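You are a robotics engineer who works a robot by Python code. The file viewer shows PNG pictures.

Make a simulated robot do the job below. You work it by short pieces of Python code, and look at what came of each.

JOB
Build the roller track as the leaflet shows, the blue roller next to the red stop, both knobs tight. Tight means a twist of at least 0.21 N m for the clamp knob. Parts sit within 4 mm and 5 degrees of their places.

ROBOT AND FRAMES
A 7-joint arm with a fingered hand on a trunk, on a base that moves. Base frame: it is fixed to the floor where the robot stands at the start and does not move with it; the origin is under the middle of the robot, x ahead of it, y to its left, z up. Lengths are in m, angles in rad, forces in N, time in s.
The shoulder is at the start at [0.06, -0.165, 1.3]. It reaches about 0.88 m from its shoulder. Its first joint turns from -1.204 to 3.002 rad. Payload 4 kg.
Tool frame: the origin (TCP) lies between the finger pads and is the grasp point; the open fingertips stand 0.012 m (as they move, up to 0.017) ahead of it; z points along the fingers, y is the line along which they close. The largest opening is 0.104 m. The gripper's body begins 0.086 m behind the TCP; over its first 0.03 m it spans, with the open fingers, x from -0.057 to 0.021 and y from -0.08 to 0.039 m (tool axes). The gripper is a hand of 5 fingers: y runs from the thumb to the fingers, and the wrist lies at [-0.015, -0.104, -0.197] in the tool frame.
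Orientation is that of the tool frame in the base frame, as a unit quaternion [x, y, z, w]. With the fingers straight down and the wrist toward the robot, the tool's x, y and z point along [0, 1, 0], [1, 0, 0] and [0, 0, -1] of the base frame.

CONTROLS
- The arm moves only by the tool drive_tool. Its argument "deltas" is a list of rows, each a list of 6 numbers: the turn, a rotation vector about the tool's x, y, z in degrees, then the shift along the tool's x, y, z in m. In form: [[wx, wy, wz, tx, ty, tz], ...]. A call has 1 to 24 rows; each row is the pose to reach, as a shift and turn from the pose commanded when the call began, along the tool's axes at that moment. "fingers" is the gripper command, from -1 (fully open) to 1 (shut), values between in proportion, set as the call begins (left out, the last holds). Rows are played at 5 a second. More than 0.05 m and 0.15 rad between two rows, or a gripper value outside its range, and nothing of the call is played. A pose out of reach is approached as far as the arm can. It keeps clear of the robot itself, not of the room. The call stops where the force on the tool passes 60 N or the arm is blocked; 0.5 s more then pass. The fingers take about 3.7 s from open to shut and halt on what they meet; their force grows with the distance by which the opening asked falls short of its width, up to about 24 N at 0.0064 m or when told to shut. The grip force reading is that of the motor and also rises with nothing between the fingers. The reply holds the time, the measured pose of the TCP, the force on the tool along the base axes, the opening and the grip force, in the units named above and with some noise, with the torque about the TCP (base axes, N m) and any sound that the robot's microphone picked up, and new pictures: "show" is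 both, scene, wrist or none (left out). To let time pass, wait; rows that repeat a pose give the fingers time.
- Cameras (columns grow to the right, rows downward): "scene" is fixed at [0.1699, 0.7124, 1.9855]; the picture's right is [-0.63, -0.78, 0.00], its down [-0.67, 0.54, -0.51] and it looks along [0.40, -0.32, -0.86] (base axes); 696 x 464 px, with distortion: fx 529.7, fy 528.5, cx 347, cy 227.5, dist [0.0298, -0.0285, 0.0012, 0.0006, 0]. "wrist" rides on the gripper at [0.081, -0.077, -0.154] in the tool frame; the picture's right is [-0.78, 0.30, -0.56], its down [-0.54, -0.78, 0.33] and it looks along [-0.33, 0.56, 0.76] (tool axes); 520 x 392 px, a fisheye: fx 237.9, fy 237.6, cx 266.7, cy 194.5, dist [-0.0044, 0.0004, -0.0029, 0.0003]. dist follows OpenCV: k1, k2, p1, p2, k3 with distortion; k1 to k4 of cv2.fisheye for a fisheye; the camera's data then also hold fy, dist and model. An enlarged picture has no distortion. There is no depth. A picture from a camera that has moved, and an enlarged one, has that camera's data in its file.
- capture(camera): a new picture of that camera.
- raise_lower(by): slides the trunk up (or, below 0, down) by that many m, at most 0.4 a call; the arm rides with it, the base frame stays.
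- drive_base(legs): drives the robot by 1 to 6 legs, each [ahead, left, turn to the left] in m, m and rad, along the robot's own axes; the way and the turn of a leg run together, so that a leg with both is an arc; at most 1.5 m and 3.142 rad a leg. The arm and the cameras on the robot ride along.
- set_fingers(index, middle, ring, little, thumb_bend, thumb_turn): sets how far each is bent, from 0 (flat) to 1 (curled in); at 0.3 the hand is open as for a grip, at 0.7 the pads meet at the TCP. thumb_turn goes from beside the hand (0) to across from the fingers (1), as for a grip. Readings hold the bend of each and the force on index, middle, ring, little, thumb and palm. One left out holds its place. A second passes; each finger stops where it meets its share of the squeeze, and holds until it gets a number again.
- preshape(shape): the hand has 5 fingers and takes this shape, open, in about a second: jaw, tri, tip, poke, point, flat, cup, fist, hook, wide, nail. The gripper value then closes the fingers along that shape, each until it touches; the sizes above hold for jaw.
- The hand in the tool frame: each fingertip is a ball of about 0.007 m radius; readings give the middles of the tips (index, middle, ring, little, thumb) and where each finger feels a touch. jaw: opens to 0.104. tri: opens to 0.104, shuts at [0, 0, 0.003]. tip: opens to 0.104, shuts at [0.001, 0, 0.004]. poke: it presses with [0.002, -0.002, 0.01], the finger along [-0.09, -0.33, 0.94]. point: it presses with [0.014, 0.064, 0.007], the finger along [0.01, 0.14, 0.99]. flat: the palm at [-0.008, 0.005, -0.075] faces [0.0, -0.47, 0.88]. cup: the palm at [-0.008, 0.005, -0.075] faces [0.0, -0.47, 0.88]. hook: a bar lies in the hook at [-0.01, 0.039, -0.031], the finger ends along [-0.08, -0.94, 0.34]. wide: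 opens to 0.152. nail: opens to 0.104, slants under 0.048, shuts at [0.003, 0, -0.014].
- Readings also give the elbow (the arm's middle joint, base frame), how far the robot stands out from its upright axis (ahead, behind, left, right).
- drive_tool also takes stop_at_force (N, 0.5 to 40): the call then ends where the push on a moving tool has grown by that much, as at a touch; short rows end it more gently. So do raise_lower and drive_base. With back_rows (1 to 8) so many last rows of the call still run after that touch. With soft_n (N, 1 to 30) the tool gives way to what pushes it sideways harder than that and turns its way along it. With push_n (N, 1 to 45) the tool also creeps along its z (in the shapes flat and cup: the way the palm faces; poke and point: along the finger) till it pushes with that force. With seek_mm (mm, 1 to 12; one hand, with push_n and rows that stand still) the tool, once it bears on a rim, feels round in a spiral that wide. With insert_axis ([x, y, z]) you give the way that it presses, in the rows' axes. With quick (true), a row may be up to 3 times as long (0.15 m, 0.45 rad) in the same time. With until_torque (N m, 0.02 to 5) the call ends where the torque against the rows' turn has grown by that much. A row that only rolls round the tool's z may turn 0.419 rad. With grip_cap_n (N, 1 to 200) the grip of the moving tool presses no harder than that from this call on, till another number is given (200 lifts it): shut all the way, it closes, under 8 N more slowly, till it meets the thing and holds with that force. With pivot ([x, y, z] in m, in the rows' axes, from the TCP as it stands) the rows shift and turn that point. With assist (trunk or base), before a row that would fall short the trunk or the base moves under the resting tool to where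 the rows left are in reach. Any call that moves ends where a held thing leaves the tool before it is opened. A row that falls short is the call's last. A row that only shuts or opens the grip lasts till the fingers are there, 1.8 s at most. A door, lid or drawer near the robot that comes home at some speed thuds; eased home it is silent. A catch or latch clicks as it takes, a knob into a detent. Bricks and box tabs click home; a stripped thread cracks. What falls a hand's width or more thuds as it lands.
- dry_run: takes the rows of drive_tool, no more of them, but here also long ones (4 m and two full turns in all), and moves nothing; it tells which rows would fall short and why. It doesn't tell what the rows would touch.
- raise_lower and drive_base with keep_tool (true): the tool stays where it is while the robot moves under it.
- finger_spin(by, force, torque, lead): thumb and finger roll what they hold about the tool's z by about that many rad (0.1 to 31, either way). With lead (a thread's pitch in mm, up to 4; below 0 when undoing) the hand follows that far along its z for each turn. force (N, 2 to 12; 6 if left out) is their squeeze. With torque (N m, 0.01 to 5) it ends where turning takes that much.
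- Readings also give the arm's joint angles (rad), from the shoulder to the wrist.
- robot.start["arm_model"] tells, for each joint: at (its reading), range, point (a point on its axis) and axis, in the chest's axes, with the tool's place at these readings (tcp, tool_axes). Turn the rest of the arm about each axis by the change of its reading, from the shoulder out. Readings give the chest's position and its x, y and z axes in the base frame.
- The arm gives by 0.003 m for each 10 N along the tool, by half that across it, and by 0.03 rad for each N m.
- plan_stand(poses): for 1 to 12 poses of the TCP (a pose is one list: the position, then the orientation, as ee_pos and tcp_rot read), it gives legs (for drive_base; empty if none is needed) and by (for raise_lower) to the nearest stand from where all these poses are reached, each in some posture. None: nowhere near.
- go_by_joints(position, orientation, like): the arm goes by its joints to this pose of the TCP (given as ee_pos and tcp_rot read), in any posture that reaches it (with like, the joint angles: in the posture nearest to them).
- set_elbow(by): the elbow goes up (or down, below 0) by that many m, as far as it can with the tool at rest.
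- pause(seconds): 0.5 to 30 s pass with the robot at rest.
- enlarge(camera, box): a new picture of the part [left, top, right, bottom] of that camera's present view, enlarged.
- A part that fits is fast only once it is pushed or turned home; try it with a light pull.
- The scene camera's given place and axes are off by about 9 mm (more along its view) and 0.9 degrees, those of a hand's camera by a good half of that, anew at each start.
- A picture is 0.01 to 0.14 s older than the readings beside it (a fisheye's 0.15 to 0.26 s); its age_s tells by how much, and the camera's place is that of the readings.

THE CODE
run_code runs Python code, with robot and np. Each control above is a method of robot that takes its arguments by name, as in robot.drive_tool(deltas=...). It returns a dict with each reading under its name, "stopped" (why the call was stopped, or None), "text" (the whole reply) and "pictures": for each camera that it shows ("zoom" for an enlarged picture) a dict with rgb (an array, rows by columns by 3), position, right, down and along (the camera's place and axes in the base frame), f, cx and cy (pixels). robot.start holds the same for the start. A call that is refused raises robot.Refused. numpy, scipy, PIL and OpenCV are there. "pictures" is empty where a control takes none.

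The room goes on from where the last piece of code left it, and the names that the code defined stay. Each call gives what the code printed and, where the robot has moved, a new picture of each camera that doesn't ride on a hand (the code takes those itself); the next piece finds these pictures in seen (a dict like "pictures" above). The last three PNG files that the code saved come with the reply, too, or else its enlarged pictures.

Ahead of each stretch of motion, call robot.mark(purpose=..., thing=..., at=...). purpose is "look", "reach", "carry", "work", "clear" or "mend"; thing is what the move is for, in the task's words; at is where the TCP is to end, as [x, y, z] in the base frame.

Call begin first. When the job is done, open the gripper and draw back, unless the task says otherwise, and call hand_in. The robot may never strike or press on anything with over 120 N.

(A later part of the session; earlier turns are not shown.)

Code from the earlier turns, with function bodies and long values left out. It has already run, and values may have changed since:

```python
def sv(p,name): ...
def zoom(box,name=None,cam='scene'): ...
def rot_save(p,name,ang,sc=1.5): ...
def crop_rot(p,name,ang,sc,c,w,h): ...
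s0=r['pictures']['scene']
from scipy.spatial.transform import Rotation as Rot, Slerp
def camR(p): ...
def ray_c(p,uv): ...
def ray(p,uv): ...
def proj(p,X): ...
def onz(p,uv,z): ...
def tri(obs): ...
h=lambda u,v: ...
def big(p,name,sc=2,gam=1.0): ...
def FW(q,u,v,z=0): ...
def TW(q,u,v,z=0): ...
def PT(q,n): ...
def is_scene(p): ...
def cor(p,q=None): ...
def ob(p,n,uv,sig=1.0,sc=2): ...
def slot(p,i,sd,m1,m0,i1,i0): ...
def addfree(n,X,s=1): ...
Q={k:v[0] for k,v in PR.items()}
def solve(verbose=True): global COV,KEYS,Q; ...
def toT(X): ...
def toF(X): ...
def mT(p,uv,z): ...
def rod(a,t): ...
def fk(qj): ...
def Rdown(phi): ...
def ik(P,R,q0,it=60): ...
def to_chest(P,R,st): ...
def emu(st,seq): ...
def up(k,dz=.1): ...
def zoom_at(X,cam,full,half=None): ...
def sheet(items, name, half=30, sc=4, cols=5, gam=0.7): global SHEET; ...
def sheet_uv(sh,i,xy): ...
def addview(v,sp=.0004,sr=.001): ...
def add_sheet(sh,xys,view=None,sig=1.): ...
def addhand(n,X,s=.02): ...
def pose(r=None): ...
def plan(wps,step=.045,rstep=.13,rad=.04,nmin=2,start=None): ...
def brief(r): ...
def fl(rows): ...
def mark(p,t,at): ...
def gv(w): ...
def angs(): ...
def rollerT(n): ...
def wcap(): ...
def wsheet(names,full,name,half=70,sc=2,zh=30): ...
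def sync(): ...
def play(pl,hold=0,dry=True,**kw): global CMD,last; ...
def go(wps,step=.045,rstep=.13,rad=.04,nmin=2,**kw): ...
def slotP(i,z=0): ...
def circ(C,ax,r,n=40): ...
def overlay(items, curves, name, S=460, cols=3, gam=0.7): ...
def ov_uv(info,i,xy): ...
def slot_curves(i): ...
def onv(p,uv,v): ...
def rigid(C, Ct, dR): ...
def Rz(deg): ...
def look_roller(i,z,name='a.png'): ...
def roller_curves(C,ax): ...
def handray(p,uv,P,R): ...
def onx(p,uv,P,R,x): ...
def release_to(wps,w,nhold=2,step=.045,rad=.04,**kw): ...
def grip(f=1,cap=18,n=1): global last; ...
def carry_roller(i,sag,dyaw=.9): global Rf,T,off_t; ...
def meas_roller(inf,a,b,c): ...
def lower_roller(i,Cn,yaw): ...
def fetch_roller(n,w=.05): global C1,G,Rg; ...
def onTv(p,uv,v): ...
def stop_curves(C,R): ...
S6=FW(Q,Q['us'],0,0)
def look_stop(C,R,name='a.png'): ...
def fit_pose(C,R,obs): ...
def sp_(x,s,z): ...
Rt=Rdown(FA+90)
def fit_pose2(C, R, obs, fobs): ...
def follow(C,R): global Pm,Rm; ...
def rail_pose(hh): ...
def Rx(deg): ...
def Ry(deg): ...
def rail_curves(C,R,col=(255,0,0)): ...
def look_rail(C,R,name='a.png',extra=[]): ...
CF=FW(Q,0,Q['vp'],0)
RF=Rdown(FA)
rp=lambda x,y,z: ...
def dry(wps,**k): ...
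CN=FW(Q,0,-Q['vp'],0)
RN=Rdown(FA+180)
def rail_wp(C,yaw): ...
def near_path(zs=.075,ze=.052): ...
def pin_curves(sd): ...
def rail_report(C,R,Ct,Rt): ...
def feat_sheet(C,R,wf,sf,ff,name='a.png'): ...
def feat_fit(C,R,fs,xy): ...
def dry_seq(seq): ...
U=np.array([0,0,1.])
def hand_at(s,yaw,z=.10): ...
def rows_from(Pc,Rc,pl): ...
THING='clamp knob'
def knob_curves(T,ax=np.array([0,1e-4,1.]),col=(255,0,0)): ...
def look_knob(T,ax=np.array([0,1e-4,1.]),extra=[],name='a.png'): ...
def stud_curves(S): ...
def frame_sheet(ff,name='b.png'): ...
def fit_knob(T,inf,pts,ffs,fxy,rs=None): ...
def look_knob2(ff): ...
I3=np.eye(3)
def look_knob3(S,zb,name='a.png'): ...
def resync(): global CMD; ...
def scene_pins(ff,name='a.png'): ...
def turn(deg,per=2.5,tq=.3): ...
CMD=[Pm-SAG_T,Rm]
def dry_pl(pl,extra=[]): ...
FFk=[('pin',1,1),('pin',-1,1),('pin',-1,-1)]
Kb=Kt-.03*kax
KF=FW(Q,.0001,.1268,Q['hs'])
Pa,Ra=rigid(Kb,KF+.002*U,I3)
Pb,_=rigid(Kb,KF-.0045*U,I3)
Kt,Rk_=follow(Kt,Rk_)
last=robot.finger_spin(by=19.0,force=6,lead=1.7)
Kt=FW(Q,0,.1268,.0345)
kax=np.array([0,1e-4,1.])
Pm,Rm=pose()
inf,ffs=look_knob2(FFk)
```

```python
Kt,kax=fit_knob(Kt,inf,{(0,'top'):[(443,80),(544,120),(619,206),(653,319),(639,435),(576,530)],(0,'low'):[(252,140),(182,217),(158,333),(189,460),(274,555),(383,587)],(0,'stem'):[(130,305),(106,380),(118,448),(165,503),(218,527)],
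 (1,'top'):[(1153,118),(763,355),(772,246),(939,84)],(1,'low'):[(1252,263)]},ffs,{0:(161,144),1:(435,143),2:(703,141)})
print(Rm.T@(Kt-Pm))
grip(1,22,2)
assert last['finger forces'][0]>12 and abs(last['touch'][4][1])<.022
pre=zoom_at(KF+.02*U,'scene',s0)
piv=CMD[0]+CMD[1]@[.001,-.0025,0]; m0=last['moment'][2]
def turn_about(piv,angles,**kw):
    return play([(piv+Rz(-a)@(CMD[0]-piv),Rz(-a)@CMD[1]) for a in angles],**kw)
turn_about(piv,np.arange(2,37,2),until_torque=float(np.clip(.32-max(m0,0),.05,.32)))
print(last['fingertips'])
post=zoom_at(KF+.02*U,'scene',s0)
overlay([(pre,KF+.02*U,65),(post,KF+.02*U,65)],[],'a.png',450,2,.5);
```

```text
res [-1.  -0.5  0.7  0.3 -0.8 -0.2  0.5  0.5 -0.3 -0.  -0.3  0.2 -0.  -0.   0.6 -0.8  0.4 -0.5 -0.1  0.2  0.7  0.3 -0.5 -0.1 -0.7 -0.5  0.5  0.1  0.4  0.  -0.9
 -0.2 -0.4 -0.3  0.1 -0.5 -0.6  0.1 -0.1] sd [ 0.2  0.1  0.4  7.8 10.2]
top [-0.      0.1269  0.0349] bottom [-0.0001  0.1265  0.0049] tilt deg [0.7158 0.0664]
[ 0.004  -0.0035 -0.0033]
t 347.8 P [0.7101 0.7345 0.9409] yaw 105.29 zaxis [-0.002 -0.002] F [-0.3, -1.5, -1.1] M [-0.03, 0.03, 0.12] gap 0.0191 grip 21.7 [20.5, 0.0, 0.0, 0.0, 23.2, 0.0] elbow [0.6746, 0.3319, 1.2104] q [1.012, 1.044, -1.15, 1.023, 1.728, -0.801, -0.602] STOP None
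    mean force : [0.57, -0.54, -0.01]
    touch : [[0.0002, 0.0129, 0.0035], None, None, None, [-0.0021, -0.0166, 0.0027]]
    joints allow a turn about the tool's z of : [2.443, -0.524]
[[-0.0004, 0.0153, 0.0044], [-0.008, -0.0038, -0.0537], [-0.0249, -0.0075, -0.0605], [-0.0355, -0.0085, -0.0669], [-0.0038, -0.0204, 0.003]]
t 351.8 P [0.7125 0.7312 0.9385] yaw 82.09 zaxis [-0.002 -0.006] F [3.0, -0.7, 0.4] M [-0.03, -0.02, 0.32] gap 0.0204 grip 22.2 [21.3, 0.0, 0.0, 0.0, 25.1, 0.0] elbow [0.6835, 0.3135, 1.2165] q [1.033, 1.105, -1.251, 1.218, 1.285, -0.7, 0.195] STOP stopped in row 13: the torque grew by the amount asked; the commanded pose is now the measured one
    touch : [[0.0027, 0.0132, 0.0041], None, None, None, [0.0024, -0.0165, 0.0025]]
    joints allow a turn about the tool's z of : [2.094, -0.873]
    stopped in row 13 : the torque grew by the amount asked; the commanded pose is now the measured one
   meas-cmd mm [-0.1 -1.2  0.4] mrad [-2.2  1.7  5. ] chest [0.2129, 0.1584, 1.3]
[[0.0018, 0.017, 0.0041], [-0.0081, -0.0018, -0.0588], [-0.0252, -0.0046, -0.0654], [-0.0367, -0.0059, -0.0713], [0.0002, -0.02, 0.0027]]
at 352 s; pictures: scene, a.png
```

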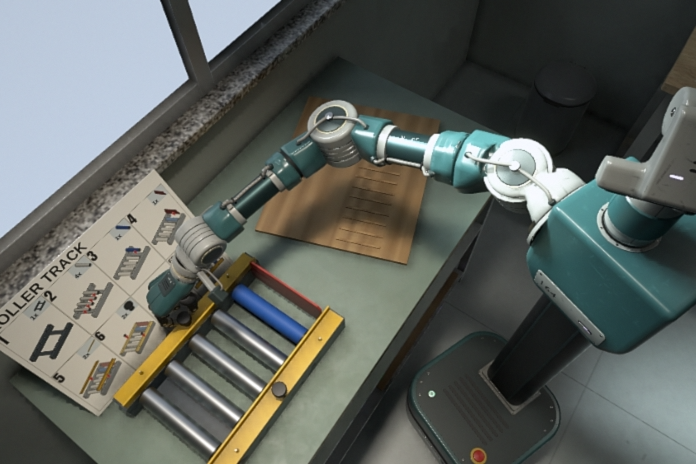

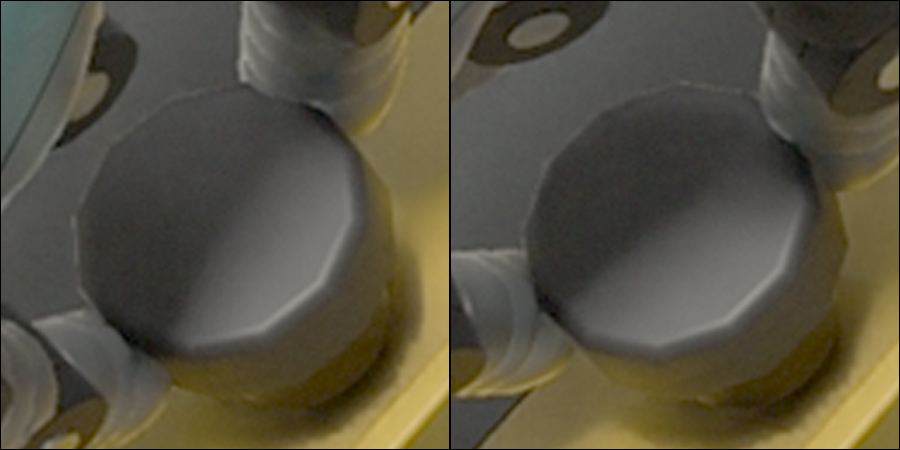

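```python
r=robot.pause(seconds=.5); print(r['moment'],r['force'],r.get('mean force'),r['touch'])
assert r['moment'][2]>.27
last=r; Pm,Rm=pose(); CMD=[Pm,Rm]
E=np.array([.66,.40,1.12]); mark('clear',THING,E)
release_to([(CMD[0]+.09*U,CMD[1]),(E,Rdown(90))],.07)
big(zoom([100,240,360,464]),'a.png',2,.7)
w=wcap(); big(w,'b.png',2,.8)
its=[(zoom_at(X,'scene',s0),X,110) for X in [FW(Q,-.16,.12,0),FW(Q,0,.12,.01),FW(Q,.16,.12,0),FW(Q,-.13,-.12,0),FW(Q,0,-.12,.01),FW(Q,.16,-.12,0)]]
cv=rail_curves(CF,RF)+rail_curves(CN,RN)+stop_curves(S6-[0,0,.0365],Rt)+knob_curves(FW(Q,0,.1268,.034))+knob_curves(FW(Q,0,-.1266,.034))
for i in range(1,6): cv+=[(circ(slotP(i,-.009)+s*.0925*Rt[:,0],Rt[:,0],.019),(0,255,0)) for s in (1,-1)]
overlay(its,cv,'c.png',460,3);
```

```text
[0.01, 0.0, 0.35] [3.4, -0.5, -0.4] [3.56, -0.71, -0.01] [[0.0026, 0.0129, 0.0038], None, None, None, [0.0023, -0.0159, 0.003]]
t 357.4 P [0.659  0.4031 1.1203] yaw 89.89 zaxis [ 0.002 -0.   ] F [0.6, -0.4, 0.5] M [0.02, 0.01, 0.03] gap 0.0737 grip 0.0 [0.0, 0.0, 0.0, 0.0, 0.0, 0.0] elbow [0.6321, -0.0116, 1.382] q [1.175, 2.258, -1.312, 2.29, 1.766, -0.724, -0.077] STOP None
    joints allow a turn about the tool's z of : [1.92, -2.269]
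   meas-cmd mm [-1.   3.1  0.3] mrad [-0. -2. -2.] chest [0.2106, 0.1554, 1.2991]
at 357 s; pictures: scene, a.png, b.png, c.png
```

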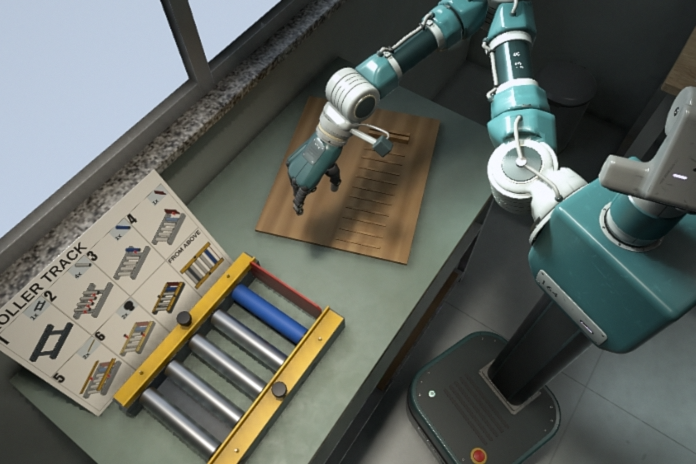

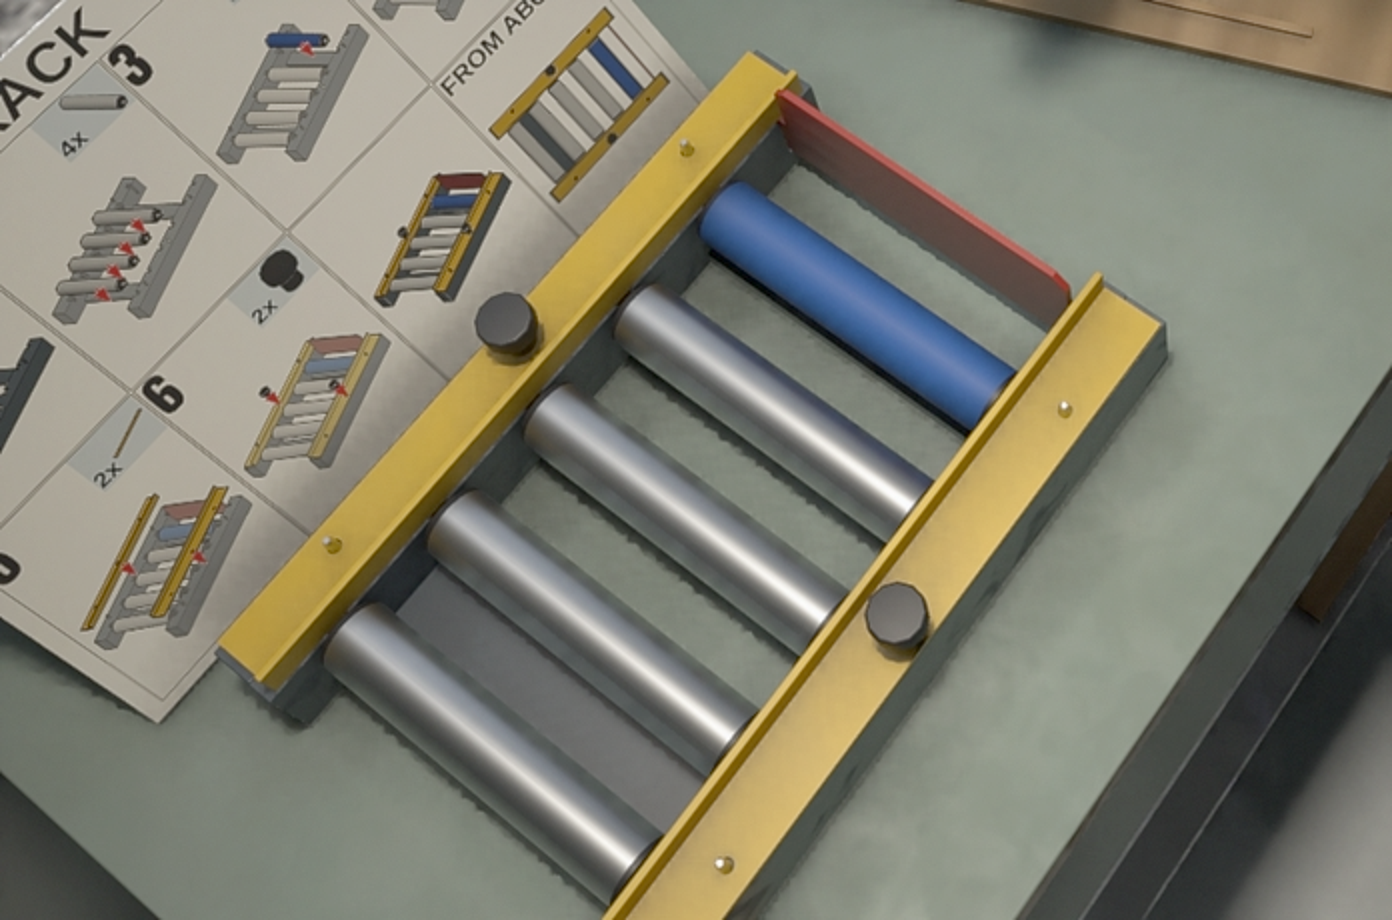

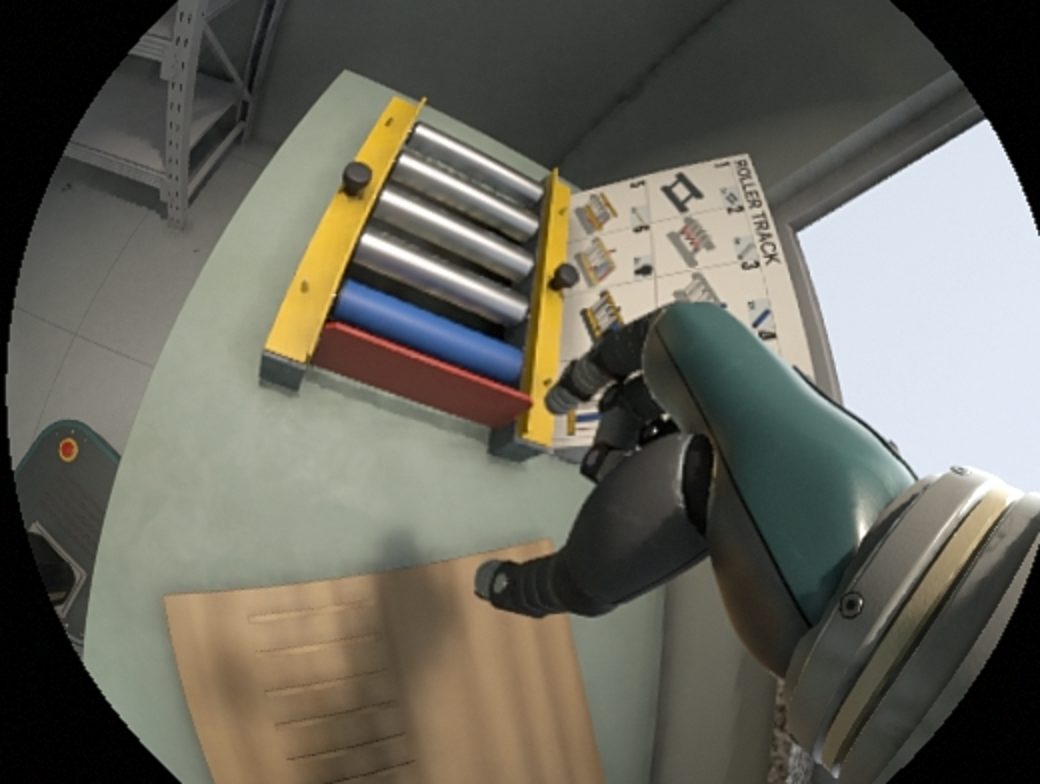

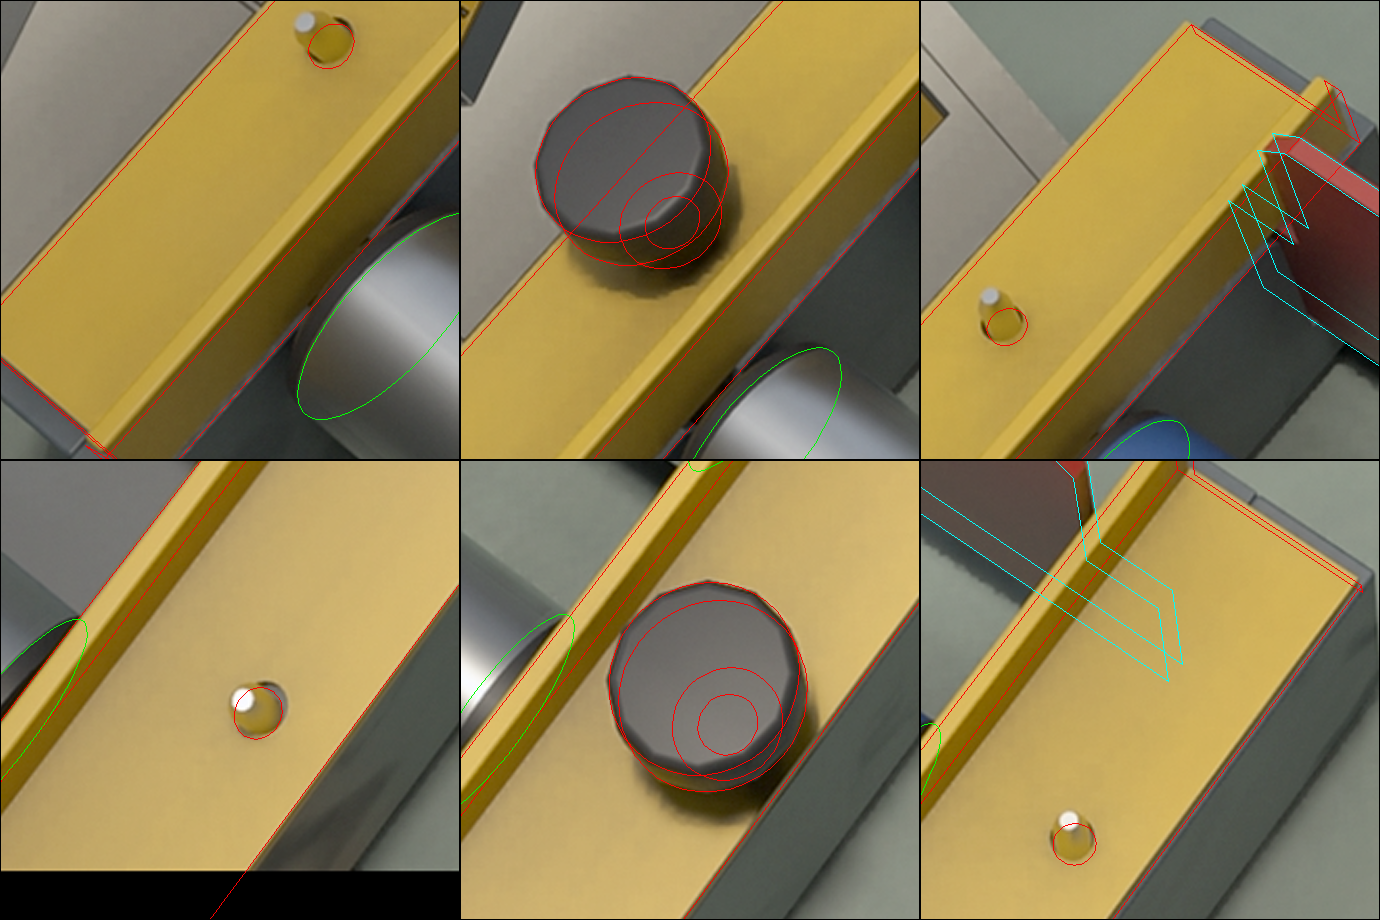

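```python
its=[(zoom_at(X,'wrist',w,30),X,130) for X in [FW(Q,0,-.1266,.015),FW(Q,0,.1268,.015),FW(Q,.195,-.12,.005)]]
overlay(its,[],'a.png',460,3,.6);
```

```text
at 357 s; pictures: a.png
```

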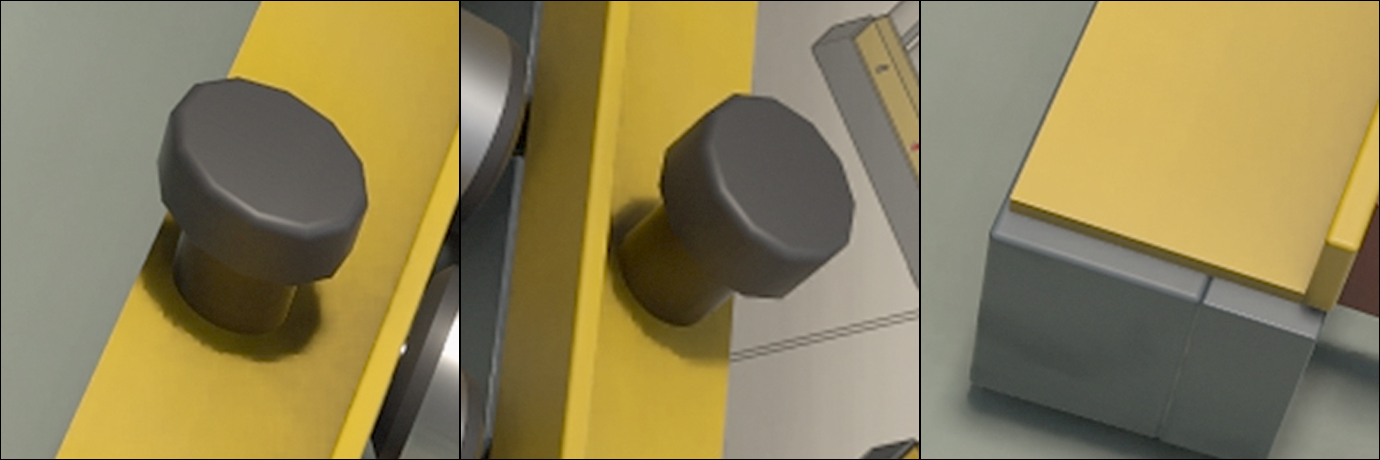

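Request:
hand_in()

```text
Handed in.
```

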